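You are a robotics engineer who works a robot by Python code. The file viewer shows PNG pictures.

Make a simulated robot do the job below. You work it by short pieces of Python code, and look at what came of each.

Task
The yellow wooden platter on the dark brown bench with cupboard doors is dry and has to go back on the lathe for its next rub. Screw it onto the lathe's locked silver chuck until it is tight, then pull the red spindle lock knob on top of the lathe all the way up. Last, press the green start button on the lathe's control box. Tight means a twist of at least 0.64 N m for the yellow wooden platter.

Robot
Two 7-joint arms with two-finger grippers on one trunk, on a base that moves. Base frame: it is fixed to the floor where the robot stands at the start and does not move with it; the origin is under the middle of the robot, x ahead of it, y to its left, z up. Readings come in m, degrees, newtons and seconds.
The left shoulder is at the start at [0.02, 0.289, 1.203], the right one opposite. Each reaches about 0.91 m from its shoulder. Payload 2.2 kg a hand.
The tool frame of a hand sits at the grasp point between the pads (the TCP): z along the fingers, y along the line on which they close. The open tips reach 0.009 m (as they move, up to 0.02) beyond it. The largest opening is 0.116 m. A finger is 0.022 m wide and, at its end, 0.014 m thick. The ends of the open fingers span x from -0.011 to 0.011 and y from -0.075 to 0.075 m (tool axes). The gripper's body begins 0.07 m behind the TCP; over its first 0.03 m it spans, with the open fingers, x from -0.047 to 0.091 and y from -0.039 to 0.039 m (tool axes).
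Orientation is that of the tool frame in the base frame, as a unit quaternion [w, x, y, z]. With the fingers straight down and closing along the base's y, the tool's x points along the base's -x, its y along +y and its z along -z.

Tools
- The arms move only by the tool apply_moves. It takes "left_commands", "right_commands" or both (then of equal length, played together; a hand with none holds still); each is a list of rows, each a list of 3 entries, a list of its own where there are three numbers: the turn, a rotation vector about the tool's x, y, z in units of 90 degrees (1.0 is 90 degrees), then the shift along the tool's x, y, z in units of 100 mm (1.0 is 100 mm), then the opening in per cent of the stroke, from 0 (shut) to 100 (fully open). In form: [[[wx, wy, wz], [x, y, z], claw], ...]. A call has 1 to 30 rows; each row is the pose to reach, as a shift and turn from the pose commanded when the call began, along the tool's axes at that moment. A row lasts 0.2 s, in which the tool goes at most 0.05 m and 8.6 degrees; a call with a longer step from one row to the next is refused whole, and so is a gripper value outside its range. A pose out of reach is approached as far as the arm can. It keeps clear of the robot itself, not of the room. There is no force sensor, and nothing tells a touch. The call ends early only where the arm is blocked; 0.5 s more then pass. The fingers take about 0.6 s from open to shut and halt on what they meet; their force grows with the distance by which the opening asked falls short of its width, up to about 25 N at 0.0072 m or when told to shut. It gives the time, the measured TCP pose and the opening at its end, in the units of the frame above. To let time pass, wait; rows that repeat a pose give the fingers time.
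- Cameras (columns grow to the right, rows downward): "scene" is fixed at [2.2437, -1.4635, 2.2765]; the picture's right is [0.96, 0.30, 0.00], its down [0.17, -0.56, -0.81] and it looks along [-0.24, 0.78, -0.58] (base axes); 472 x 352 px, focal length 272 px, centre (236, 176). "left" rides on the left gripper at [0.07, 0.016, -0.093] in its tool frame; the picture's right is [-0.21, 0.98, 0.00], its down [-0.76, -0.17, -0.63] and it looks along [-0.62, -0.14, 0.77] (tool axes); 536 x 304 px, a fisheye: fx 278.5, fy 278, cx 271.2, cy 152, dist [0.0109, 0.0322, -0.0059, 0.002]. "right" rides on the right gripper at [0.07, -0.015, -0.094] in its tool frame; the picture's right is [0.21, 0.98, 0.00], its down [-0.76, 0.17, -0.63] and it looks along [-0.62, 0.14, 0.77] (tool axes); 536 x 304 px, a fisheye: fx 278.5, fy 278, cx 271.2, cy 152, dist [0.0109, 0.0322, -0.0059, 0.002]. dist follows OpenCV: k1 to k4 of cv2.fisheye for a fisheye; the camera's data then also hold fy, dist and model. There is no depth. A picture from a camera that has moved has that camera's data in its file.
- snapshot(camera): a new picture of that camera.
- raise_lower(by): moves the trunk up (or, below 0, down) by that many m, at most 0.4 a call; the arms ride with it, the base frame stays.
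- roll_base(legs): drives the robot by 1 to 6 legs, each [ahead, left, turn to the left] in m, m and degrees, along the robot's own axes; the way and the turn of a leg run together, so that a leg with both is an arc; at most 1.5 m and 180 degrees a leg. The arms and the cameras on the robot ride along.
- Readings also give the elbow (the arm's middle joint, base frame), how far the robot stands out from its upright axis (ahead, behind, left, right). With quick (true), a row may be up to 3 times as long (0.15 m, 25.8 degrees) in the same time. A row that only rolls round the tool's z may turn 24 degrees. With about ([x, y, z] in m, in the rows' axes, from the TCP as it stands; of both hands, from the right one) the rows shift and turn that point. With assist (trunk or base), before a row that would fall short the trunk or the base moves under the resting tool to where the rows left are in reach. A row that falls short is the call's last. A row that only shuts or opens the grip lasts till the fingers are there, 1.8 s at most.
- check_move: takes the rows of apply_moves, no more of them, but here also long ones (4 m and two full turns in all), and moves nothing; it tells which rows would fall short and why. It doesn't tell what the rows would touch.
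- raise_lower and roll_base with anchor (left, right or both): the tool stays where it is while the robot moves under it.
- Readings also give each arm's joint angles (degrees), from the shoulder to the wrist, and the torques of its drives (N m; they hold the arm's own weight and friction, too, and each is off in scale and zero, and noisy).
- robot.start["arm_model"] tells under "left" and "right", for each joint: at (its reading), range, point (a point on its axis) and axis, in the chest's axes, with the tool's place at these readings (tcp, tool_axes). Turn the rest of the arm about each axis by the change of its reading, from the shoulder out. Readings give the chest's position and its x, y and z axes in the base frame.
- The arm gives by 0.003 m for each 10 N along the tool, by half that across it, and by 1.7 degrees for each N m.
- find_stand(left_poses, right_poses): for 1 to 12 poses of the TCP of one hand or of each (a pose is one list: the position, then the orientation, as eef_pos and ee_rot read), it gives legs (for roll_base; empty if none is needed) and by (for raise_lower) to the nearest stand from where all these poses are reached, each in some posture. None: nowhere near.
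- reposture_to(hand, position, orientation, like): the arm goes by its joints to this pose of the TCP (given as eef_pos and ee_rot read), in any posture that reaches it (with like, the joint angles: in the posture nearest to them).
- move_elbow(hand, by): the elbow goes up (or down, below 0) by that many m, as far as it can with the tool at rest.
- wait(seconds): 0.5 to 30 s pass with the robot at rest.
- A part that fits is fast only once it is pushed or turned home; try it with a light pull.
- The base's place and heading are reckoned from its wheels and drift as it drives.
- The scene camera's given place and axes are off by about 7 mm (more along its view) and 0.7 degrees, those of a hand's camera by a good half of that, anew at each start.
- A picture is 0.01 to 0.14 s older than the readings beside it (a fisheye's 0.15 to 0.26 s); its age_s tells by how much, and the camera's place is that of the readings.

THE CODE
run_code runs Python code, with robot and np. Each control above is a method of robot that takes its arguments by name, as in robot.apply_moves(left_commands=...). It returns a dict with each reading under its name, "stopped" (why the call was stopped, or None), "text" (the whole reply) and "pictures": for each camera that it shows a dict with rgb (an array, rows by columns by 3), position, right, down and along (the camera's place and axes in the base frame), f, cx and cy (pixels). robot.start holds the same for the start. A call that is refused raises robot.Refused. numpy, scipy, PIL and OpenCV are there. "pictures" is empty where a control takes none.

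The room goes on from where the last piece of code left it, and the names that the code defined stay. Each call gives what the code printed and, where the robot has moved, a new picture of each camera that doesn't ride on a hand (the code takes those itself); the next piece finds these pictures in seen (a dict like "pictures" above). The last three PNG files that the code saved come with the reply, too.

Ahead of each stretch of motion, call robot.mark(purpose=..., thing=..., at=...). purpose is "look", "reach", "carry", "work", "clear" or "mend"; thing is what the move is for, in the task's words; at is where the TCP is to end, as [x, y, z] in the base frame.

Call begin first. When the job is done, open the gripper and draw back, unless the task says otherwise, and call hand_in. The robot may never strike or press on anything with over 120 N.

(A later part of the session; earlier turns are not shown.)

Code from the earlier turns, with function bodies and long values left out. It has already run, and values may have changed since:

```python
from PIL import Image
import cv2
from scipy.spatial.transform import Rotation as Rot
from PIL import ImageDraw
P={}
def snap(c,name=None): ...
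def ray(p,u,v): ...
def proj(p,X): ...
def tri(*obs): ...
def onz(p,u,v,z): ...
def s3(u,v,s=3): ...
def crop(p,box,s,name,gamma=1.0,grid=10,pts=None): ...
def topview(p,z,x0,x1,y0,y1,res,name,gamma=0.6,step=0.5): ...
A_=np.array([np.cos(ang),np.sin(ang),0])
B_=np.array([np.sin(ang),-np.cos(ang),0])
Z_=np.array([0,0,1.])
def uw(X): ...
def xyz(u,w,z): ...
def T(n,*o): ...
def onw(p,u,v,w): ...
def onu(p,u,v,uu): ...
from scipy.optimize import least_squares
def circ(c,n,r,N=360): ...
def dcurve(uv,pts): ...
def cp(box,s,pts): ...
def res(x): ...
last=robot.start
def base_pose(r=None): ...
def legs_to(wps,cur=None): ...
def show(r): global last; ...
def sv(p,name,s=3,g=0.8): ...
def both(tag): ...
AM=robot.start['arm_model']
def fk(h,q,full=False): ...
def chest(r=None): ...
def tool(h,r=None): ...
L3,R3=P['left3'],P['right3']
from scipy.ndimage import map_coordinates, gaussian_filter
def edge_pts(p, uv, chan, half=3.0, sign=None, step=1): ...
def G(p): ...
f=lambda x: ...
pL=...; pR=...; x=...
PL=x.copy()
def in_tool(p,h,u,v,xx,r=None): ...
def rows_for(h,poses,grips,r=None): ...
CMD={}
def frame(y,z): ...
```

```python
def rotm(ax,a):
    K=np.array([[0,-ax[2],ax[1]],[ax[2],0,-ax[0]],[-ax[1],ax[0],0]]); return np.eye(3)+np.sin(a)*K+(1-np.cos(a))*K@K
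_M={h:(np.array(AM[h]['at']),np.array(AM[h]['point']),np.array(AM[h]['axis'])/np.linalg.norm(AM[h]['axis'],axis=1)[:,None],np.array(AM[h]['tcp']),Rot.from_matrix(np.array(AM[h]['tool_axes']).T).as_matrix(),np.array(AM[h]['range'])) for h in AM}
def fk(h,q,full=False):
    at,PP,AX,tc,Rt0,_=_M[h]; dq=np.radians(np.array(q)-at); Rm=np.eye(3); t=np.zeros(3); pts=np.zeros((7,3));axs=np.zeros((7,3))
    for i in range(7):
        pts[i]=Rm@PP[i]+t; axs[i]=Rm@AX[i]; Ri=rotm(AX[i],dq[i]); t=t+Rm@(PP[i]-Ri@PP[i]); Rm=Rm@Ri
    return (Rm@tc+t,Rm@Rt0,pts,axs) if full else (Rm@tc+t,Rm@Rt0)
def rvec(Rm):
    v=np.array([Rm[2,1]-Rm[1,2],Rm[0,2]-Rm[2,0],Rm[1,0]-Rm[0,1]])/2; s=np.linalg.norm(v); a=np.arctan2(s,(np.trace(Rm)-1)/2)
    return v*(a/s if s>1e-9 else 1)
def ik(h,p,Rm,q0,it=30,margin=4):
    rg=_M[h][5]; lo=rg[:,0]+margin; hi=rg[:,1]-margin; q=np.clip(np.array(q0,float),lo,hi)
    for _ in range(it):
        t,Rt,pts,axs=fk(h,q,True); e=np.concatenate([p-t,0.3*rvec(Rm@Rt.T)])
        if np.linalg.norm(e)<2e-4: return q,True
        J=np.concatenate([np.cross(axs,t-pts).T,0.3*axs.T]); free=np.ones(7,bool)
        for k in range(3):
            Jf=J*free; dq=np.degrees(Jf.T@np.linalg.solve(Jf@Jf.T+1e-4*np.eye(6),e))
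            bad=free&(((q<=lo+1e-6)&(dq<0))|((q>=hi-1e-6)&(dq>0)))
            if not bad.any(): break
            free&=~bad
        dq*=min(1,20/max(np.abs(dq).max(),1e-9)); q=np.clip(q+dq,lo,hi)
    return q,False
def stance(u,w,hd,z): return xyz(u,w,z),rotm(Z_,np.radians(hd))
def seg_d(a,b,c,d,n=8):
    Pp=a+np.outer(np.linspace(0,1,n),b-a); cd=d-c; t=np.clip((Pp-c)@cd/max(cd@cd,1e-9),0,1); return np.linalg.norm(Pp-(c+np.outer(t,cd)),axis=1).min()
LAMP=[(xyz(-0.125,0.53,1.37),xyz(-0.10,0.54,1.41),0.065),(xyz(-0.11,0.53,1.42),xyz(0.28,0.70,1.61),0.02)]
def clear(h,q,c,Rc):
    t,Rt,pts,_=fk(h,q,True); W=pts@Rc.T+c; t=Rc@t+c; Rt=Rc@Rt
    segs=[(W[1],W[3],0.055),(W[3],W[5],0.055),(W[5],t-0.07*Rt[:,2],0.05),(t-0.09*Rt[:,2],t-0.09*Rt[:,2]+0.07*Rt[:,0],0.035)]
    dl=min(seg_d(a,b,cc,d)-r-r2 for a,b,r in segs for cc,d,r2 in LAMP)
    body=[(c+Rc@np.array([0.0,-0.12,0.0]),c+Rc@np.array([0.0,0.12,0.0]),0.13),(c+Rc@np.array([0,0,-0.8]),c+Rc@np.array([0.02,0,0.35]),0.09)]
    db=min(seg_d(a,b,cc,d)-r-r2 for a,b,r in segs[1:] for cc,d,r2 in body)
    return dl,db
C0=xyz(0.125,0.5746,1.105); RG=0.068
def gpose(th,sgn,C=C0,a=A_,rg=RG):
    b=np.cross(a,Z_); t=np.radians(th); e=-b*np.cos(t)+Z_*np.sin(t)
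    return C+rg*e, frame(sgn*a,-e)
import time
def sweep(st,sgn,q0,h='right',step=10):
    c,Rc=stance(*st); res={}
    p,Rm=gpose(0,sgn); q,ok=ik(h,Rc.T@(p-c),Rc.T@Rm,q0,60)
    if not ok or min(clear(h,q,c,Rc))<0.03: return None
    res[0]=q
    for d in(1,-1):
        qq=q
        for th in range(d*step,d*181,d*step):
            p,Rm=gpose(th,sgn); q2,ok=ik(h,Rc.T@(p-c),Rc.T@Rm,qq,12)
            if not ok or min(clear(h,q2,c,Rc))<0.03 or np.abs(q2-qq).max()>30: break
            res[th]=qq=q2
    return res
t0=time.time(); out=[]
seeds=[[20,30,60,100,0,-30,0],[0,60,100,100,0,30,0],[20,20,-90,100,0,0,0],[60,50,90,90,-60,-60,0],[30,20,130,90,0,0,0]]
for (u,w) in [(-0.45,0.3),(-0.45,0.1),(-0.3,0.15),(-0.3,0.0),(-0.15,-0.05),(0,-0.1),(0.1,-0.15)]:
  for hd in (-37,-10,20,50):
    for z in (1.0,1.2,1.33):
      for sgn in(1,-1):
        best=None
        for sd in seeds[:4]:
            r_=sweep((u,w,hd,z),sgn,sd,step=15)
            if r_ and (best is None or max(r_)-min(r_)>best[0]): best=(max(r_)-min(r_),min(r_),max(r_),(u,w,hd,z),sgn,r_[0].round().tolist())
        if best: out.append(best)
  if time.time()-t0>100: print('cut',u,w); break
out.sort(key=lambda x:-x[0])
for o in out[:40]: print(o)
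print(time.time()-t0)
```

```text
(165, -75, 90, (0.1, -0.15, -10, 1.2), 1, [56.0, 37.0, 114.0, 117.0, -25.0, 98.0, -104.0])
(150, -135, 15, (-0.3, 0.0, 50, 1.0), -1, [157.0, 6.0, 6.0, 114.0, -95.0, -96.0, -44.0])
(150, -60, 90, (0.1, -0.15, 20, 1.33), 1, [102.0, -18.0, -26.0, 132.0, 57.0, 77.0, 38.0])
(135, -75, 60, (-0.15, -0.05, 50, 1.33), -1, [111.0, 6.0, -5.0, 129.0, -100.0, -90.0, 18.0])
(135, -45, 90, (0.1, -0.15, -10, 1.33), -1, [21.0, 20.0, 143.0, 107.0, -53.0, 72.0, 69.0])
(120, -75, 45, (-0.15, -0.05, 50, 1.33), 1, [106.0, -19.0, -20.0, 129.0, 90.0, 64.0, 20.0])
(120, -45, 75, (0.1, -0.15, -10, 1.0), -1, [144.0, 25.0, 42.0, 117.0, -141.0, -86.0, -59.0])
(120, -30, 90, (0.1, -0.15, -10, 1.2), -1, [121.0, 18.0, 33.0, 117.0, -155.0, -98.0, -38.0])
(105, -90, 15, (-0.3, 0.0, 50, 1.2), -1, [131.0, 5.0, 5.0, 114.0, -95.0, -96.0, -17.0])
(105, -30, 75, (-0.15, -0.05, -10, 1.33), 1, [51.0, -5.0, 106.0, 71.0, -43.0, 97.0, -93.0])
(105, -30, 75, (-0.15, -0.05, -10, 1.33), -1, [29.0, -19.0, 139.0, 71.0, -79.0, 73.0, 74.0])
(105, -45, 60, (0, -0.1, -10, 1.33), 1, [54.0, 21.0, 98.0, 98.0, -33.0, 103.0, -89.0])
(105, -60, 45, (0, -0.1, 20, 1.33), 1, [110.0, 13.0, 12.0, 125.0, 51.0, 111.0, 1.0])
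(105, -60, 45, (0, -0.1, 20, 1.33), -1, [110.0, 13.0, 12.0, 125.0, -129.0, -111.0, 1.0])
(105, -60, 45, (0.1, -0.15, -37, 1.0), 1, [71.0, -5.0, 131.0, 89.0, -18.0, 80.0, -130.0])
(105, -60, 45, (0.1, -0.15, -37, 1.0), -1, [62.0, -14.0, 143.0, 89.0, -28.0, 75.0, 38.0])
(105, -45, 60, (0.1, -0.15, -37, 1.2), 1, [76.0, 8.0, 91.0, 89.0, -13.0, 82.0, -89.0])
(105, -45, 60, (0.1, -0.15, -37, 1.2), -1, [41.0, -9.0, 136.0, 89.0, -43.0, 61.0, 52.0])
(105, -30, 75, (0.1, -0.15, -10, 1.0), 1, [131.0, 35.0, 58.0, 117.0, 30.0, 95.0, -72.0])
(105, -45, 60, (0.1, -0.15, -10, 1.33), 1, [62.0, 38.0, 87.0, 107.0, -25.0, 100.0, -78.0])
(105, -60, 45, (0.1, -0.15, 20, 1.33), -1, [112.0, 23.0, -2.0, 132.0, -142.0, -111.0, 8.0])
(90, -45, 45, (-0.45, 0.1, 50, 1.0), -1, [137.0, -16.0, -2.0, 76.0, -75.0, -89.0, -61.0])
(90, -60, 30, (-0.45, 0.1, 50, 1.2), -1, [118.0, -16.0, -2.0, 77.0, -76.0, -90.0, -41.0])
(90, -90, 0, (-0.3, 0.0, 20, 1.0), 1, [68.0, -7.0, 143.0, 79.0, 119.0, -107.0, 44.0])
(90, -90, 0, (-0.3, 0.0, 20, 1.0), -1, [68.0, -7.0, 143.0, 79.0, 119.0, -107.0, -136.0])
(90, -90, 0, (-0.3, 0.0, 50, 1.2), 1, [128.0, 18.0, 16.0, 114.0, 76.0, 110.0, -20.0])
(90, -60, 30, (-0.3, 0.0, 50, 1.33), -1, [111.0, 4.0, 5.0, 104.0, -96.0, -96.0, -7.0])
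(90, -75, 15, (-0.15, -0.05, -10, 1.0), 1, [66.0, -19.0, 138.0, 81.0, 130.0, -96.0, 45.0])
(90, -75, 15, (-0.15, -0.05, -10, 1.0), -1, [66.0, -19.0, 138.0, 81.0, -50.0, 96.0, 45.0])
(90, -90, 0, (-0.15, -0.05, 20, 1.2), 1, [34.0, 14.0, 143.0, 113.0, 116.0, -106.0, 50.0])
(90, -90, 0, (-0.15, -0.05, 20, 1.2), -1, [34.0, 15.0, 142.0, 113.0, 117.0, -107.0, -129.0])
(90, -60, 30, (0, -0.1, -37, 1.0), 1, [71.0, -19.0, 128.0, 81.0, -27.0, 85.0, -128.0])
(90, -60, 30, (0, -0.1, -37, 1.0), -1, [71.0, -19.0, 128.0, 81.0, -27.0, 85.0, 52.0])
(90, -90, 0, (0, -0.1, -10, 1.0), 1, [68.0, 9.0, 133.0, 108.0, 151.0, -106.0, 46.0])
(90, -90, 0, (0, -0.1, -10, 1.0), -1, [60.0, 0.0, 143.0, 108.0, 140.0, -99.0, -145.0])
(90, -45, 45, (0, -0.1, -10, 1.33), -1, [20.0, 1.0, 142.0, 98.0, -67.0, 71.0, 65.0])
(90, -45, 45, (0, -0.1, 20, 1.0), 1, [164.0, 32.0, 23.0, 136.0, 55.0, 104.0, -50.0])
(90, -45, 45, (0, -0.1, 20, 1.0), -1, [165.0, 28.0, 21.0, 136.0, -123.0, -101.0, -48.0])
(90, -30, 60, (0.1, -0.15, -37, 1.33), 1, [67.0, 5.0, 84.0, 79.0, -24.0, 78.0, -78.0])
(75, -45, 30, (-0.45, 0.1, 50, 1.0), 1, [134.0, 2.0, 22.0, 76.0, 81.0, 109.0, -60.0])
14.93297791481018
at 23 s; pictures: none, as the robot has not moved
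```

```python
def swivel_family(h,p,Rm,q0,step=6):
    # follow the self-motion both ways from q0
    rg=_M[h][5]; q,ok=ik(h,p,Rm,q0,60)
    if not ok: return []
    fam=[q]
    for d in(1,-1):
        qq=q.copy(); prev=None
        for k in range(90):
            t,Rt,pts,axs=fk(h,qq,True); J=np.concatenate([np.cross(axs,t-pts).T,0.3*axs.T]); n=np.linalg.svd(J)[2][-1]
            n=n*d if prev is None else n*np.sign(n@prev); prev=n
            q2=qq+n*step
            if (q2<rg[:,0]+4).any() or (q2>rg[:,1]-4).any(): break
            q2,ok=ik(h,p,Rm,q2,6)
            if not ok: break
            qq=q2; fam=fam+[qq] if d==1 else [qq]+fam
    return fam
t0=time.time(); out=[]
seeds=[[20,20,143,107,-53,72,69],[56,37,114,117,-25,98,76],[121,18,33,117,-155,-98,-38],[111,6,-5,129,-100,-90,18],[60,40,110,100,150,-90,-100]]
for u in (-0.15,0,0.1,0.2,0.3):
 for w in (-0.1,-0.17,-0.24):
  for hd in (-37,-22,-10,5,20,40):
    for z in (1.1,1.2,1.33):
        best=None
        for sd in seeds[:4]:
            r_=sweep((u,w,hd,z),-1,sd,step=15)
            if r_ and (best is None or max(r_)-min(r_)>best[0]): best=(max(r_)-min(r_),min(r_),max(r_),(u,w,hd,z),r_[min(r_)].round().tolist(),r_[0].round().tolist(),r_[max(r_)].round().tolist())
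        if best: out.append(best)
out.sort(key=lambda x:-x[0])
for o in out[:30]: print(o)
print(time.time()-t0)
```

```text
(195, -90, 105, (0, -0.24, 40, 1.2), [44.0, 24.0, -77.0, 46.0, -53.0, -111.0, 5.0], [133.0, 14.0, -39.0, 136.0, -141.0, -78.0, 15.0], [139.0, 34.0, -67.0, 56.0, -153.0, 94.0, 3.0])
(180, -90, 90, (0, -0.24, 20, 1.1), [52.0, 46.0, 120.0, 39.0, -107.0, 109.0, 133.0], [48.0, 64.0, 141.0, 122.0, -14.0, 105.0, 70.0], [126.0, 45.0, 65.0, 37.0, 103.0, 111.0, 46.0])
(180, -60, 120, (0.1, -0.17, 20, 1.33), [59.0, -5.0, -48.0, 70.0, -82.0, -111.0, 22.0], [109.0, 1.0, -17.0, 130.0, -132.0, -91.0, 25.0], [120.0, 30.0, -36.0, 54.0, -158.0, 94.0, 5.0])
(180, -90, 90, (0.2, -0.1, -22, 1.1), [62.0, 17.0, 101.0, 43.0, -110.0, 107.0, 138.0], [64.0, 37.0, 120.0, 127.0, -13.0, 98.0, 67.0], [115.0, 17.0, 87.0, 42.0, 103.0, 111.0, 42.0])
(180, -90, 90, (0.2, -0.17, -10, 1.1), [55.0, 26.0, 126.0, 40.0, -124.0, 103.0, 145.0], [47.0, 45.0, 143.0, 127.0, -15.0, 92.0, 58.0], [118.0, 28.0, 79.0, 38.0, 103.0, 111.0, 37.0])
(180, -75, 105, (0.2, -0.17, 5, 1.2), [65.0, -10.0, -65.0, 71.0, -81.0, -111.0, 27.0], [133.0, -3.0, -19.0, 138.0, -150.0, -84.0, 15.0], [132.0, 14.0, -38.0, 57.0, -160.0, 92.0, 2.0])
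(180, -90, 90, (0.2, -0.24, 5, 1.1), [50.0, 44.0, 126.0, 40.0, -113.0, 107.0, 147.0], [43.0, 78.0, 142.0, 129.0, -3.0, 90.0, 80.0], [125.0, 45.0, 67.0, 38.0, 103.0, 111.0, 33.0])
(180, -90, 90, (0.3, -0.1, -22, 1.1), [49.0, 26.0, 129.0, 54.0, -129.0, 98.0, 147.0], [45.0, 47.0, 143.0, 136.0, -9.0, 88.0, 58.0], [118.0, 30.0, 84.0, 53.0, 105.0, 111.0, 39.0])
(180, -90, 90, (0.3, -0.17, -10, 1.1), [49.0, 38.0, 128.0, 50.0, -120.0, 103.0, 148.0], [44.0, 70.0, 142.0, 134.0, -3.0, 84.0, 74.0], [122.0, 41.0, 75.0, 48.0, 104.0, 111.0, 34.0])
(165, -60, 105, (0, -0.24, 40, 1.33), [57.0, 18.0, -36.0, 62.0, -87.0, -111.0, 18.0], [108.0, 17.0, -29.0, 125.0, -133.0, -83.0, 26.0], [136.0, 41.0, -54.0, 64.0, -160.0, 77.0, 5.0])
(165, -60, 105, (0.1, -0.24, 20, 1.33), [58.0, 7.0, -44.0, 54.0, -93.0, -111.0, 14.0], [109.0, 7.0, -22.0, 120.0, -139.0, -85.0, 20.0], [122.0, 30.0, -37.0, 52.0, -160.0, 83.0, 6.0])
(165, -75, 90, (0.2, -0.1, -22, 1.2), [53.0, 19.0, 98.0, 51.0, -103.0, 105.0, 134.0], [55.0, 39.0, 112.0, 125.0, -24.0, 93.0, 76.0], [99.0, 24.0, 106.0, 58.0, 86.0, 111.0, 51.0])
(165, -90, 75, (0.2, -0.1, -10, 1.2), [43.0, 26.0, 125.0, 46.0, -127.0, 111.0, 139.0], [49.0, 53.0, 116.0, 136.0, -25.0, 102.0, 79.0], [92.0, 49.0, 114.0, 95.0, 79.0, 111.0, 69.0])
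(165, -75, 90, (0.2, -0.17, -10, 1.2), [42.0, 27.0, 129.0, 49.0, -120.0, 97.0, 141.0], [32.0, 44.0, 143.0, 125.0, -27.0, 84.0, 66.0], [100.0, 37.0, 104.0, 56.0, 85.0, 111.0, 46.0])
(165, -60, 105, (0.2, -0.17, 5, 1.33), [58.0, -8.0, -53.0, 64.0, -87.0, -111.0, 23.0], [109.0, -4.0, -17.0, 127.0, -142.0, -92.0, 24.0], [125.0, 17.0, -32.0, 65.0, -160.0, 77.0, 1.0])
(165, -75, 90, (0.2, -0.24, 5, 1.2), [37.0, 44.0, 129.0, 50.0, -106.0, 103.0, 142.0], [27.0, 75.0, 142.0, 127.0, -17.0, 87.0, 90.0], [104.0, 56.0, 98.0, 56.0, 86.0, 111.0, 42.0])
(165, -75, 90, (0.3, -0.1, -22, 1.2), [36.0, 26.0, 132.0, 61.0, -127.0, 92.0, 144.0], [28.0, 45.0, 143.0, 133.0, -24.0, 78.0, 64.0], [99.0, 37.0, 104.0, 67.0, 90.0, 111.0, 46.0])
(165, -60, 105, (0.3, -0.1, -22, 1.33), [26.0, 21.0, 134.0, 54.0, -125.0, 90.0, 147.0], [13.0, 41.0, 143.0, 122.0, -43.0, 65.0, 76.0], [88.0, 29.0, 104.0, 49.0, 89.0, 111.0, 36.0])
(165, -75, 90, (0.3, -0.17, -10, 1.2), [35.0, 38.0, 131.0, 58.0, -116.0, 98.0, 145.0], [27.0, 68.0, 143.0, 132.0, -19.0, 80.0, 83.0], [102.0, 49.0, 100.0, 63.0, 88.0, 111.0, 42.0])
(165, -60, 105, (0.3, -0.17, -10, 1.33), [26.0, 32.0, 134.0, 51.0, -114.0, 95.0, 148.0], [12.0, 59.0, 143.0, 121.0, -38.0, 72.0, 92.0], [88.0, 41.0, 104.0, 43.0, 87.0, 111.0, 30.0])
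(150, -75, 75, (-0.15, -0.17, 20, 1.1), [81.0, -10.0, -54.0, 55.0, -102.0, -111.0, -12.0], [141.0, -3.0, 4.0, 106.0, -113.0, -75.0, -32.0], [138.0, 25.0, 27.0, 54.0, -49.0, -85.0, -118.0])
(150, -75, 75, (-0.15, -0.17, 40, 1.2), [66.0, 4.0, -58.0, 66.0, -78.0, -111.0, 3.0], [134.0, 7.0, -15.0, 124.0, -117.0, -80.0, -6.0], [166.0, 32.0, -19.0, 92.0, -42.0, -59.0, -112.0])
(150, -90, 60, (-0.15, -0.24, 40, 1.1), [65.0, 22.0, -74.0, 41.0, -79.0, -111.0, -8.0], [157.0, 54.0, 3.0, 119.0, -148.0, -105.0, -54.0], [160.0, 66.0, 35.0, 84.0, -99.0, -101.0, -102.0])
(150, -75, 75, (0, -0.24, 5, 1.1), [58.0, 26.0, 120.0, 38.0, -107.0, 94.0, 132.0], [53.0, 34.0, 141.0, 107.0, -27.0, 93.0, 57.0], [106.0, 26.0, 116.0, 36.0, 58.0, 111.0, 45.0])
(150, -75, 75, (0, -0.24, 20, 1.2), [40.0, 44.0, 123.0, 47.0, -100.0, 107.0, 129.0], [33.0, 61.0, 143.0, 120.0, -24.0, 102.0, 79.0], [92.0, 63.0, 115.0, 78.0, 70.0, 111.0, 65.0])
(150, -60, 90, (0.1, -0.1, -22, 1.2), [56.0, 14.0, 90.0, 62.0, -88.0, 98.0, 119.0], [58.0, 23.0, 109.0, 113.0, -27.0, 97.0, 74.0], [98.0, 6.0, 112.0, 40.0, 78.0, 111.0, 48.0])
(150, -75, 75, (0.1, -0.17, -10, 1.1), [62.0, 26.0, 99.0, 55.0, -96.0, 98.0, 126.0], [65.0, 36.0, 121.0, 116.0, -16.0, 99.0, 68.0], [106.0, 24.0, 109.0, 54.0, 73.0, 111.0, 53.0])
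(150, -60, 90, (0.1, -0.17, -10, 1.2), [40.0, 21.0, 128.0, 62.0, -112.0, 83.0, 124.0], [35.0, 23.0, 143.0, 114.0, -38.0, 82.0, 56.0], [99.0, 20.0, 110.0, 38.0, 77.0, 111.0, 45.0])
(150, -75, 75, (0.1, -0.24, 5, 1.1), [48.0, 42.0, 123.0, 59.0, -105.0, 93.0, 129.0], [49.0, 54.0, 141.0, 120.0, -15.0, 95.0, 65.0], [110.0, 45.0, 102.0, 58.0, 75.0, 111.0, 51.0])
(150, -60, 90, (0.1, -0.24, 5, 1.2), [37.0, 41.0, 127.0, 66.0, -98.0, 90.0, 124.0], [35.0, 52.0, 142.0, 118.0, -25.0, 90.0, 73.0], [101.0, 41.0, 105.0, 43.0, 79.0, 111.0, 43.0])
23.611448526382446
at 23 s; pictures: none, as the robot has not moved
```

```python
t0=time.time(); out=[]
seeds=[[140,0,0,130,0,60,0],[130,10,10,130,30,60,0],[133,14,-39,136,39,78,15]]
for us in (0.0,0.06,0.125,0.2):
 for ws in (-0.1,-0.05,0,0.05):
  for hd in (-37,-22,-10,5,20):
    ph=np.radians(52.7-hd); u=us+0.289*np.sin(ph)-0.016*np.cos(ph); w=ws-0.289*np.cos(ph)-0.016*np.sin(ph)
    if w<-0.25: continue
    for z in (1.1,1.2,1.3):
        best=None
        for sd in seeds:
            r_=sweep((u,w,hd,z),1,sd,step=10)
            if r_ and (best is None or max(r_)-min(r_)>best[0]): best=(max(r_)-min(r_),min(r_),max(r_),(us,ws),(round(float(u),2),round(float(w),2),hd,z),r_[min(r_)].round().astype(int).tolist(),r_[0].round().astype(int).tolist(),r_[max(r_)].round().astype(int).tolist())
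        if best: out.append(best)
out.sort(key=lambda x:-x[0])
for o in out[:40]: print(o)
print(time.time()-t0)
```

```text
(200, -80, 120, (0.0, 0.05), (0.14, -0.2, 20, 1.3), [38, 10, -88, 40, 132, 111, 6], [118, 21, -18, 132, 31, 100, 13], [117, 35, -42, 42, 26, -104, 2])
(200, -90, 110, (0.125, 0), (0.33, -0.21, 5, 1.2), [46, 17, -97, 36, 132, 111, 17], [140, 22, -35, 137, 3, 91, 8], [126, 34, -30, 33, 6, -107, -2])
(190, -90, 100, (0.0, 0), (0.2, -0.21, 5, 1.1), [67, 1, -79, 56, 104, 111, 19], [154, 5, -20, 135, 24, 71, -3], [128, 18, -47, 30, 28, -110, 4])
(190, -70, 120, (0.0, 0.05), (0.2, -0.16, 5, 1.3), [52, -8, -68, 59, 106, 111, 21], [117, 12, -8, 132, 29, 103, 9], [113, 20, -38, 42, 29, -104, 0])
(190, -80, 110, (0.06, 0), (0.31, -0.15, -10, 1.2), [59, -10, -78, 57, 103, 111, 26], [136, 7, -12, 136, 13, 89, 3], [119, 15, -25, 31, 15, -108, 1])
(190, -80, 110, (0.06, 0), (0.26, -0.21, 5, 1.2), [60, 3, -70, 57, 103, 111, 26], [138, 16, -25, 136, 14, 89, 6], [122, 29, -33, 31, 15, -108, 2])
(190, -80, 110, (0.125, 0), (0.37, -0.15, -10, 1.2), [59, -5, -75, 58, 104, 111, 33], [138, 15, -22, 137, 1, 91, 4], [122, 24, -14, 33, 0, -106, 0])
(190, -80, 110, (0.2, 0), (0.49, -0.02, -37, 1.2), [53, 34, 95, 56, -103, 111, -24], [137, 9, -11, 136, -14, 90, 1], [117, 10, 12, 30, -16, -109, -2])
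(190, -80, 110, (0.2, 0), (0.47, -0.09, -22, 1.2), [45, 45, 108, 56, -103, 111, -24], [138, 17, -23, 136, -13, 90, 3], [120, 22, 2, 30, -14, -109, -3])
(180, -90, 90, (0.0, -0.05), (0.25, -0.2, -10, 1.1), [66, 1, -88, 30, 101, 111, 5], [149, -1, -9, 127, 21, 66, -3], [125, 7, -38, 26, 27, -102, 4])
(180, -80, 100, (0.0, 0), (0.2, -0.21, 5, 1.2), [60, -1, -73, 53, 103, 111, 18], [136, 9, -16, 133, 24, 86, 3], [127, 13, -46, 51, 28, -92, -1])
(180, -70, 110, (0.0, 0), (0.2, -0.21, 5, 1.3), [52, 1, -67, 43, 100, 111, 13], [118, 14, -12, 125, 25, 95, 7], [112, 22, -38, 37, 28, -98, 2])
(180, -90, 90, (0.06, -0.05), (0.31, -0.2, -10, 1.1), [67, 2, -85, 36, 101, 111, 14], [152, 6, -16, 130, 11, 68, -2], [130, 12, -31, 34, 16, -97, 1])
(180, -70, 110, (0.06, 0), (0.31, -0.15, -10, 1.3), [51, -8, -74, 48, 100, 111, 21], [118, 10, -9, 128, 14, 100, 5], [116, 15, -22, 42, 14, -94, 0])
(180, -70, 110, (0.06, 0), (0.26, -0.21, 5, 1.3), [52, 4, -65, 48, 100, 111, 21], [119, 20, -18, 128, 16, 99, 9], [119, 29, -28, 42, 12, -94, 1])
(180, -90, 90, (0.125, -0.05), (0.41, -0.07, -37, 1.1), [65, 19, 93, 39, -101, 111, -22], [152, 0, 0, 131, 0, 69, 0], [131, 0, 0, 36, 0, -95, 0])
(180, -80, 100, (0.125, -0.05), (0.4, -0.14, -22, 1.2), [59, -5, -82, 37, 98, 111, 21], [131, -7, -21, 128, 5, 83, 20], [118, 18, 11, 27, -17, -101, 4])
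(180, -80, 100, (0.125, -0.05), (0.37, -0.2, -10, 1.2), [59, 6, -76, 37, 98, 111, 21], [137, 16, -22, 128, 1, 83, 4], [120, 24, -14, 27, 1, -100, 0])
(180, -70, 110, (0.125, 0), (0.37, -0.15, -10, 1.3), [51, -3, -72, 50, 101, 111, 28], [118, 18, -16, 129, 4, 102, 7], [119, 25, -10, 44, -3, -92, 1])
(180, -70, 110, (0.125, 0), (0.33, -0.21, 5, 1.3), [50, 9, -62, 50, 101, 111, 28], [120, 28, -26, 129, 6, 101, 11], [125, 40, -16, 44, -7, -93, 3])
(180, -70, 110, (0.2, 0), (0.49, -0.02, -37, 1.3), [45, 29, 94, 47, -100, 111, -19], [118, 9, -9, 128, -12, 101, 1], [115, 12, 14, 42, -18, -95, 0])
(180, -70, 110, (0.2, 0), (0.47, -0.09, -22, 1.3), [37, 39, 107, 47, -100, 111, -20], [119, 19, -18, 128, -10, 101, 5], [117, 26, 8, 42, -19, -95, 1])
(180, -70, 110, (0.2, 0), (0.45, -0.15, -10, 1.3), [28, 46, 121, 47, -100, 111, -20], [120, 27, -25, 128, -8, 102, 8], [120, 37, 4, 42, -22, -95, 2])
(170, -80, 90, (0.0, -0.05), (0.25, -0.2, -10, 1.2), [59, 0, -82, 27, 97, 111, 4], [134, 2, -7, 124, 21, 80, 0], [126, 2, -36, 49, 28, -83, -1])
(170, -80, 90, (0.06, -0.05), (0.31, -0.2, -10, 1.2), [59, 1, -79, 34, 98, 111, 13], [135, 9, -14, 127, 12, 82, 2], [131, 10, -27, 53, 14, -79, -1])
(170, -80, 90, (0.2, -0.05), (0.49, -0.07, -37, 1.2), [56, 23, 94, 34, -98, 111, -12], [135, 9, -9, 127, -12, 82, 1], [131, 13, 11, 53, -17, -80, 1])
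(170, -80, 90, (0.2, -0.05), (0.47, -0.14, -22, 1.2), [51, 35, 104, 34, -98, 111, -12], [137, 17, -21, 127, -12, 83, 4], [134, 25, 2, 53, -19, -80, 2])
(170, -80, 90, (0.2, -0.05), (0.45, -0.2, -10, 1.2), [45, 44, 114, 34, -98, 111, -12], [139, 24, -31, 127, -11, 83, 6], [139, 34, -6, 53, -21, -80, 3])
(160, -80, 80, (0.0, -0.1), (0.27, -0.19, -22, 1.1), [76, -8, -53, 29, 61, 111, 3], [146, -6, -2, 117, 20, 61, -3], [124, -3, -30, 26, 25, -91, 5])
(160, -80, 80, (0.0, -0.1), (0.25, -0.25, -10, 1.1), [76, 4, -50, 29, 61, 111, 3], [145, 1, -12, 117, 20, 61, -4], [124, 7, -39, 26, 27, -91, 4])
(160, -60, 100, (0.0, -0.05), (0.25, -0.2, -10, 1.3), [63, -8, -49, 48, 72, 111, 13], [117, 5, -5, 117, 21, 89, 2], [110, 8, -33, 33, 28, -91, 2])
(160, -80, 80, (0.06, -0.1), (0.33, -0.19, -22, 1.1), [76, -6, -58, 36, 68, 111, 12], [147, 1, -7, 120, 10, 63, -2], [129, 3, -21, 34, 14, -87, 1])
(160, -80, 80, (0.06, -0.1), (0.31, -0.25, -10, 1.1), [76, 6, -55, 36, 68, 111, 12], [148, 8, -17, 120, 10, 63, -2], [130, 12, -30, 34, 16, -87, 1])
(160, -60, 100, (0.06, -0.05), (0.31, -0.2, -10, 1.3), [63, -5, -51, 52, 74, 111, 21], [118, 11, -10, 120, 13, 91, 4], [115, 15, -22, 39, 14, -86, 1])
(160, -80, 80, (0.125, -0.1), (0.41, -0.12, -37, 1.1), [75, 17, 63, 38, -70, 111, -19], [147, 0, 0, 121, 0, 63, 0], [131, 0, 0, 36, 0, -85, 0])
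(160, -80, 80, (0.125, -0.1), (0.4, -0.19, -22, 1.1), [76, -2, -59, 38, 70, 111, 19], [148, 8, -13, 121, 0, 63, 0], [132, 11, -12, 36, 2, -85, -1])
(160, -80, 80, (0.125, -0.1), (0.37, -0.25, -10, 1.1), [75, 10, -56, 38, 70, 111, 19], [150, 14, -24, 121, 0, 63, 0], [134, 20, -20, 36, 2, -85, -1])
(160, -60, 100, (0.125, -0.05), (0.4, -0.14, -22, 1.3), [61, -10, -57, 54, 75, 111, 28], [118, 11, -9, 121, 2, 93, 3], [117, 14, -6, 41, -1, -85, 0])
(160, -60, 100, (0.125, -0.05), (0.37, -0.2, -10, 1.3), [62, 0, -51, 54, 75, 111, 28], [119, 19, -17, 121, 3, 93, 6], [119, 25, -10, 41, -3, -85, 1])
(160, -80, 80, (0.2, -0.1), (0.49, -0.12, -37, 1.1), [75, 22, 62, 36, -67, 111, -11], [148, 9, -7, 120, -12, 63, 2], [129, 10, 11, 33, -14, -87, -2])
17.325079917907715
at 23 s; pictures: none, as the robot has not moved
```

```python
def slerp(R0,R1,t): return R0@Rot.from_rotvec(t*Rot.from_matrix(R0.T@R1).as_rotvec()).as_matrix()
def sample(fn,vp=0.04,vr=7.5,nmin=1,ramp=2):
    # fn: s in 0..1 -> (p,R); even steps with gentle start and end
    ss=np.linspace(0,1,201); ps=[fn(s) for s in ss]
    c=np.array([0]+[max(np.linalg.norm(b[0]-a[0])/vp,np.degrees(np.linalg.norm(rvec(b[1]@a[1].T)))/vr,1e-9) for a,b in zip(ps,ps[1:])]).cumsum()
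    n=max(nmin,1)
    while True:
        w=np.array([min(1,(i+1)/(ramp+1),(n-i)/(ramp+1)) for i in range(n)])
        if w.sum()>=c[-1]-1e-6: break
        n+=1
    tt=np.interp(w.cumsum()/w.sum()*c[-1],c,ss); return [fn(t) for t in tt],tt
def cur(h): return CMD[h] if h in CMD else tool(h)
def line(h,p1,R1,via=None,start=None):
    p0,R0=start or cur(h)
    if via is None: return lambda s:(p0+(p1-p0)*s,slerp(R0,R1,s))
    return lambda s:((1-s)**2*p0+2*s*(1-s)*via+s*s*p1,slerp(R0,R1,s))
def sim(h,poses,q=None):
    c,Rc=chest(); q=np.array(last[h+'_joint angles']) if q is None else q; out=[]
    for p,Rm in poses:
        q,ok=ik(h,Rc.T@(p-c),Rc.T@Rm,q,margin=1); out.append((q.round().astype(int).tolist(),ok,uw(c+Rc@fk(h,q,True)[2][3]).round(2).tolist()))
    return out
def go(right=None,left=None,gr=None,gl=None,check=False,**kw):
    if right is not None: kw['right_commands']=rows_for('right',right,gr)
    if left is not None: kw['left_commands']=rows_for('left',left,gl)
    if check: return robot.check_move(**kw)['text']
    r=robot.apply_moves(**kw)
    if right is not None: CMD['right']=right[-1]
    if left is not None: CMD['left']=left[-1]
    show(r)
    for h in CMD:
        p,Rm=tool(h); print(' ',h,'err mm(uwz)',(uw(p-CMD[h][0])*1000).round(1),'rot deg(uwz)',uw(np.degrees(rvec(Rm@CMD[h][1].T))).round(2),'tau',r[h+'_joint torques'])
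    ex=[l for l in r['text'].split('\n') if not any(l.startswith(k) for k in('t:','left_','right_','trunk','robot x','stands','chest'))]
    if ex: print(ex)
    return r
RG0=frame(-Z_,A_)
pre=xyz(1.595,2.3638,0.884)
poses,tt=sample(line('right',pre,RG0,via=xyz(1.50,2.35,0.92)),vp=0.04,vr=7.5)
print(len(poses)); 
for o in sim('right',poses)[::3]: print(o)
gr=100+(33-100)*tt
txt=go(right=poses,gr=gr,check=True); print(txt)
if txt.startswith('every row'):
    robot.mark(purpose='reach',thing='yellow wooden platter',at=pre.tolist())
    r=go(right=poses,gr=gr); both('4')
```

```text
21
([161, 10, 39, 69, -21, -101, 31], True, [1.19, 2.45, 1.54])
([164, 13, 37, 92, -31, -81, 30], True, [1.18, 2.47, 1.54])
([164, 9, 32, 112, -47, -57, 36], True, [1.18, 2.45, 1.54])
([161, -12, 19, 126, -77, -26, 63], True, [1.2, 2.32, 1.53])
([141, -22, 13, 130, -133, -46, 114], True, [1.29, 2.26, 1.44])
([117, -22, 4, 124, -147, -75, 114], True, [1.37, 2.27, 1.33])
([101, -22, -8, 112, -157, -92, 109], True, [1.39, 2.27, 1.23])
every row is in reach
t 29.0 stopped None base uw [1.0338 2.1146] 52.9 chest z 1.2035
left [1.5264 1.8891 1.4685] gap 0.1144 q [153.8, 6.8, 33.9, 45.9, -21.4, -113.4, 20.0] elbow [1.2378 1.8003 1.5192]
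right [1.5946 2.3631 0.886 ] gap 0.037 q [97.5, -16.7, -6.8, 108.9, -163.8, -99.1, 102.1] elbow [1.4036 2.3008 1.2201]
  right err mm(uwz) [-0.4 -0.7  2. ] rot deg(uwz) [ 0.23  0.18 -0.31] tau [17.95, 0.73, -2.06, -0.97, 0.31, -0.99, -0.07]
["right joints allow a turn about the tool's z of: [70.0, -280.0]"]
at 29 s; pictures: scene, l.png, r.png
```

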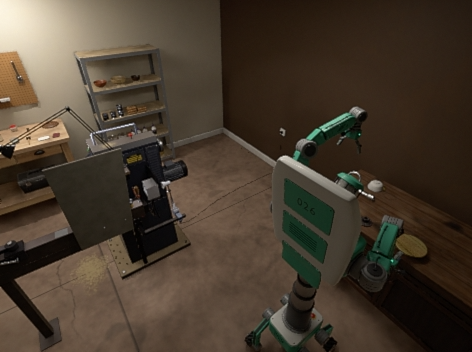

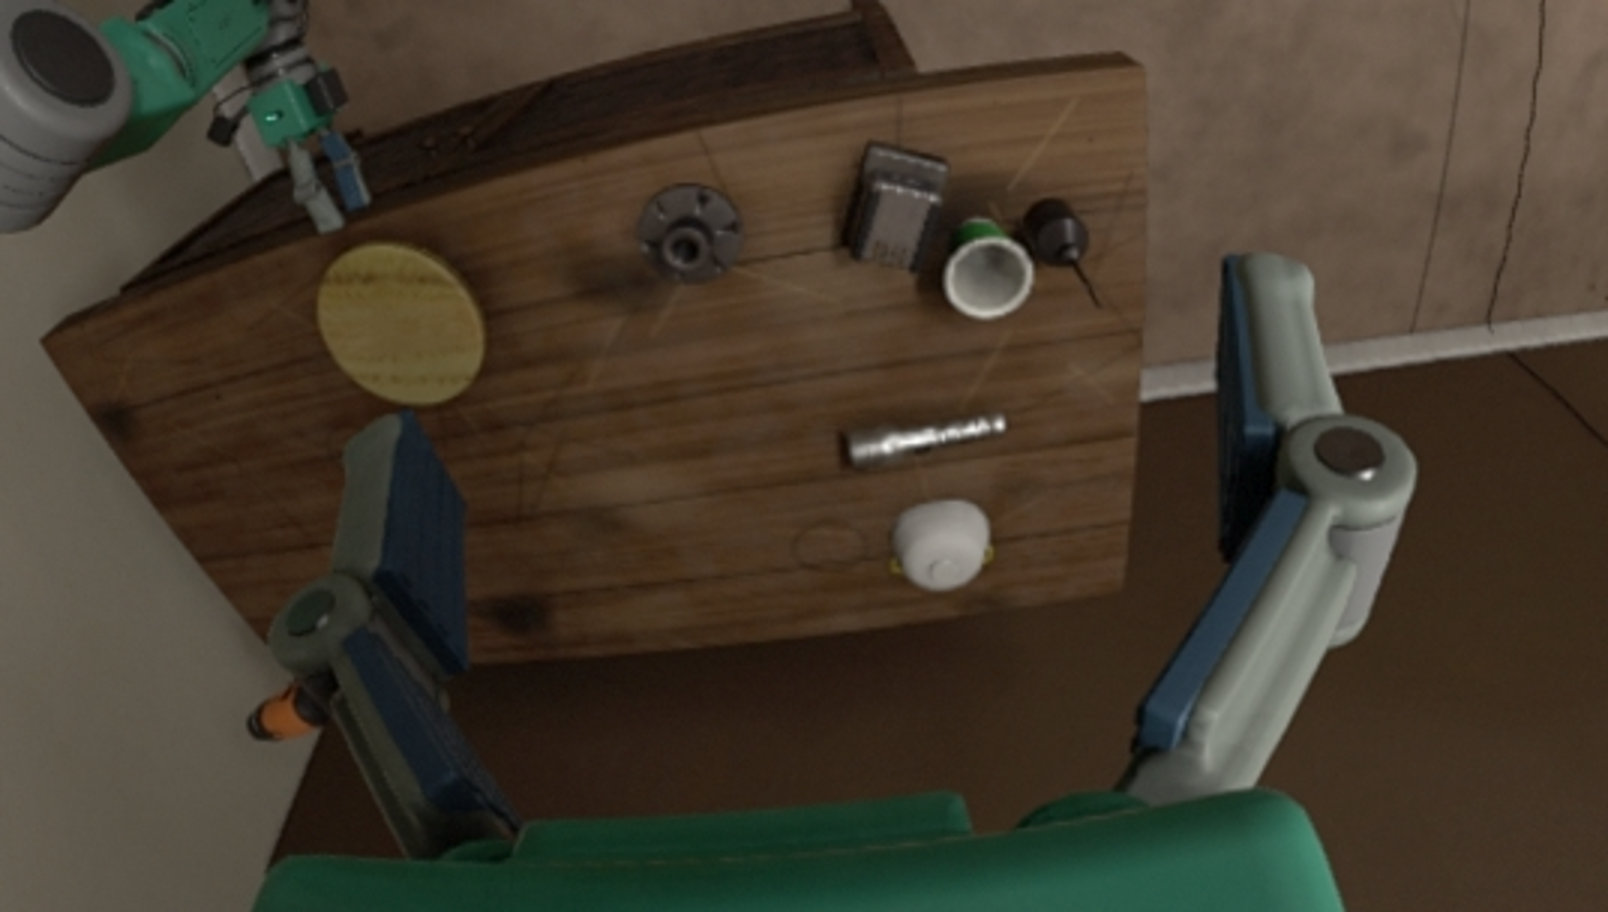

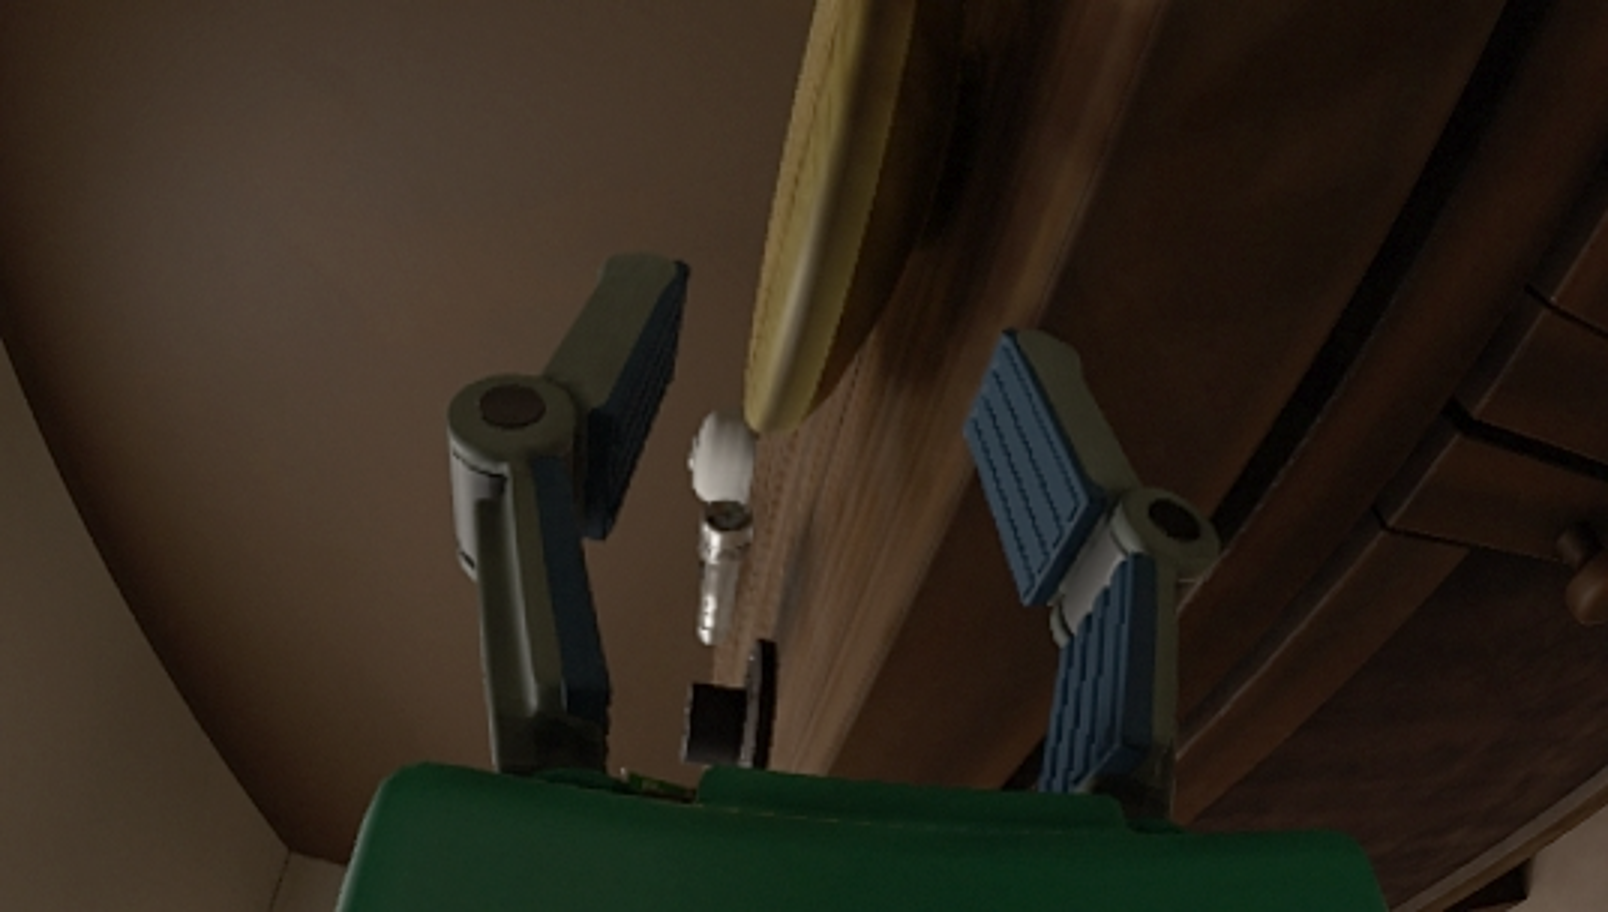

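```python
def avg(c,n=6):
    ps=[robot.snapshot(camera=c)['pictures'][c] for _ in range(n)]
    p=dict(ps[0]); p['rgb']=np.mean([q['rgb'].astype(float) for q in ps],0); return p
def planeview(p,o,ex,ey,xr,yr,res,name,gamma=0.5,step=0.01,gain=1,lab=1000,pts=None):
    xs=np.arange(xr[0],xr[1],res); ys=np.arange(yr[1],yr[0],-res); X,Y=np.meshgrid(xs,ys)
    uv=proj(p,o+np.outer(X.ravel(),ex)+np.outer(Y.ravel(),ey))
    a=(255*np.clip(gain*p['rgb']/255.,0,1)**gamma).astype(np.uint8)
    im=Image.fromarray(cv2.remap(a,uv[:,0].reshape(X.shape).astype(np.float32),uv[:,1].reshape(X.shape).astype(np.float32),cv2.INTER_CUBIC)); d=ImageDraw.Draw(im)
    for x in np.arange(np.ceil(xr[0]/step)*step,xr[1],step):
        px=(x-xr[0])/res; d.line([px,0,px,8],fill=(0,255,255)); d.text((px+2,8),f'{x*lab:.0f}',fill=(0,255,255))
        for y in np.arange(np.ceil(yr[0]/step)*step,yr[1],step): d.point([px,(yr[1]-y)/res],fill=(0,255,255))
    for y in np.arange(np.ceil(yr[0]/step)*step,yr[1],step):
        py=(yr[1]-y)/res; d.line([0,py,8,py],fill=(0,255,255)); d.text((10,py-5),f'{y*lab:.0f}',fill=(0,255,255))
    im.save(name)
R4=P['right4a']=avg('right'); L4=P['left4a']=avg('left',3)
Cp=xyz(*PL[:3]); d=Cp-R4['position']; d[2]=0; d/=np.linalg.norm(d); ex=np.cross(d,Z_)
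planeview(R4,Cp,ex,Z_,(-0.125,0.05),(-0.08,0.03),0.000125,'a.png',0.45,gain=2)
pts=np.concatenate([proj(R4,circ(Cp,Z_,PL[3],120))])
Rg=dict(R4); Rg['rgb']=np.clip(R4['rgb']*2,0,255); crop(Rg,(210,0,380,170),7,'b.png',0.5,pts=pts)
```

```text
at 29 s; pictures: a.png, b.png
```

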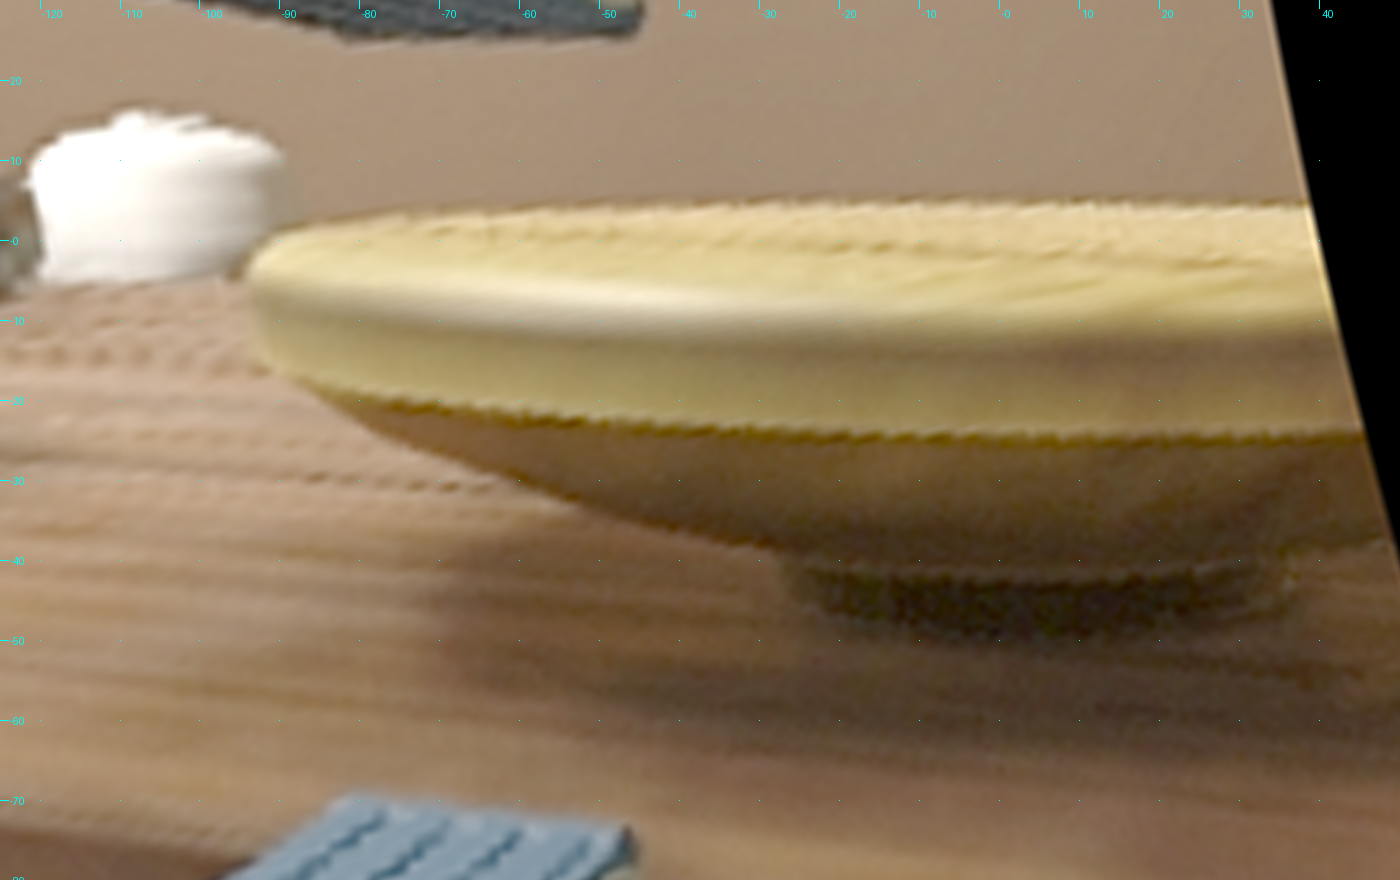

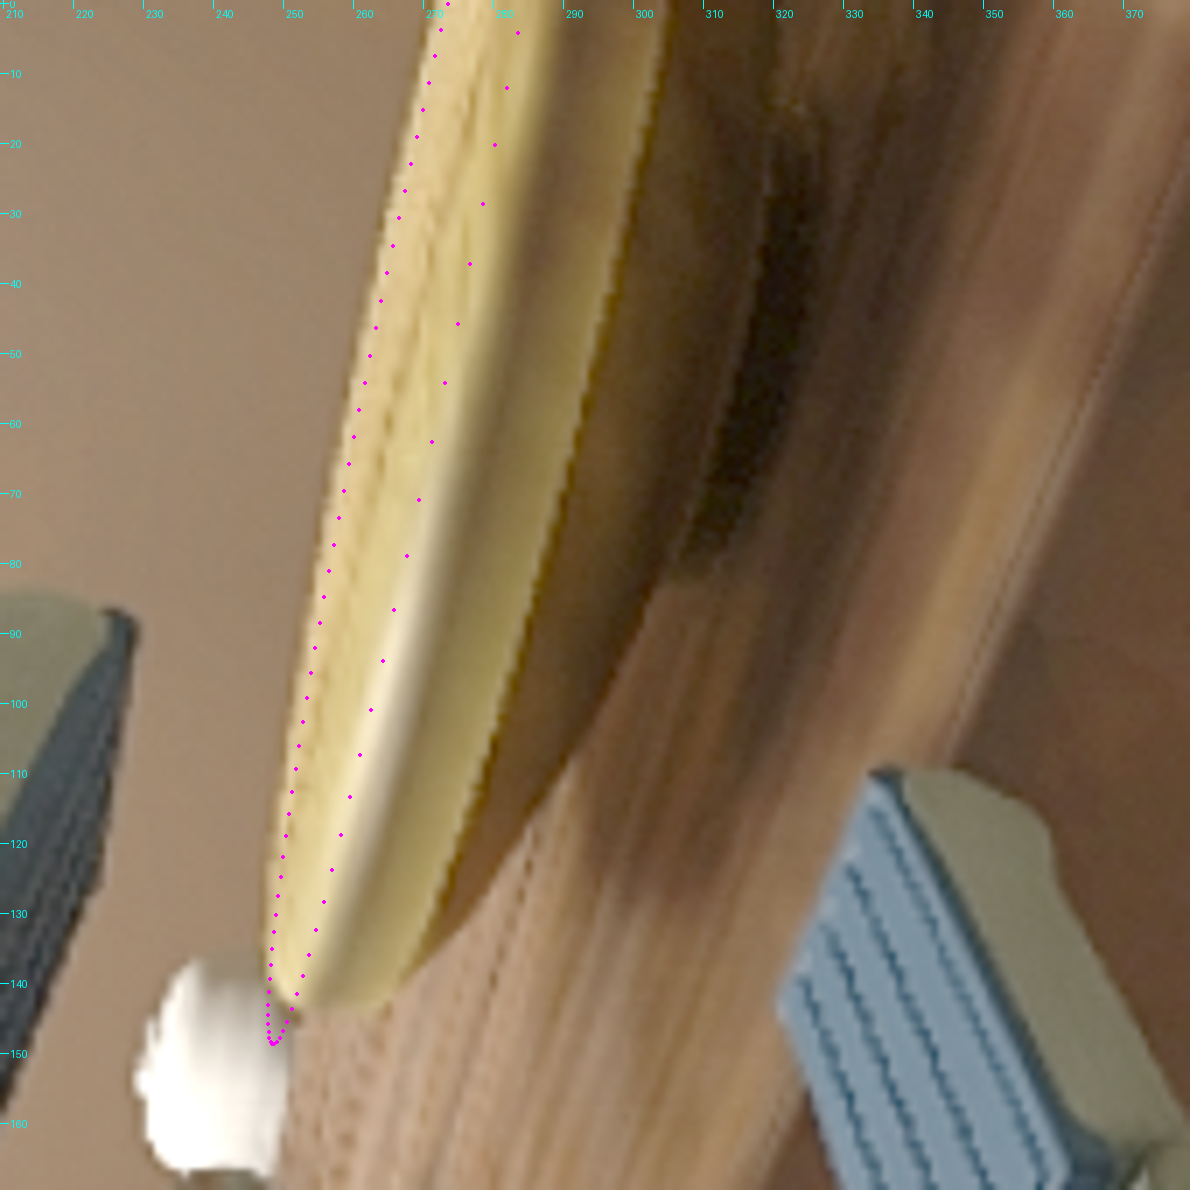

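```python
def enh(p,lo,hi):
    q=dict(p); g=p['rgb'].astype(float)[...,1]; q['rgb']=np.repeat(np.clip((g-lo)/(hi-lo),0,1)[...,None]*255,3,2); return q
planeview(enh(R3,40,90),Cp,B_,A_,(-0.1,0.1),(-0.1,0.1),0.00025,'a.png',1,step=0.02)
planeview(enh(L4,40,90),Cp,B_,A_,(-0.1,0.1),(-0.1,0.1),0.00025,'b.png',1,step=0.02)
planeview(enh(R4,55,110),Cp,ex,Z_*0.25,(-0.105,0.045),(-0.07,0.04),0.000125,'c.png',1,step=0.01)
print(R4['position'],uw(R4['position']))
```

```text
[ 2.8458 -0.2816  0.9013] [1.5005 2.4344 0.9013]
at 29 s; pictures: a.png, b.png, c.png
```

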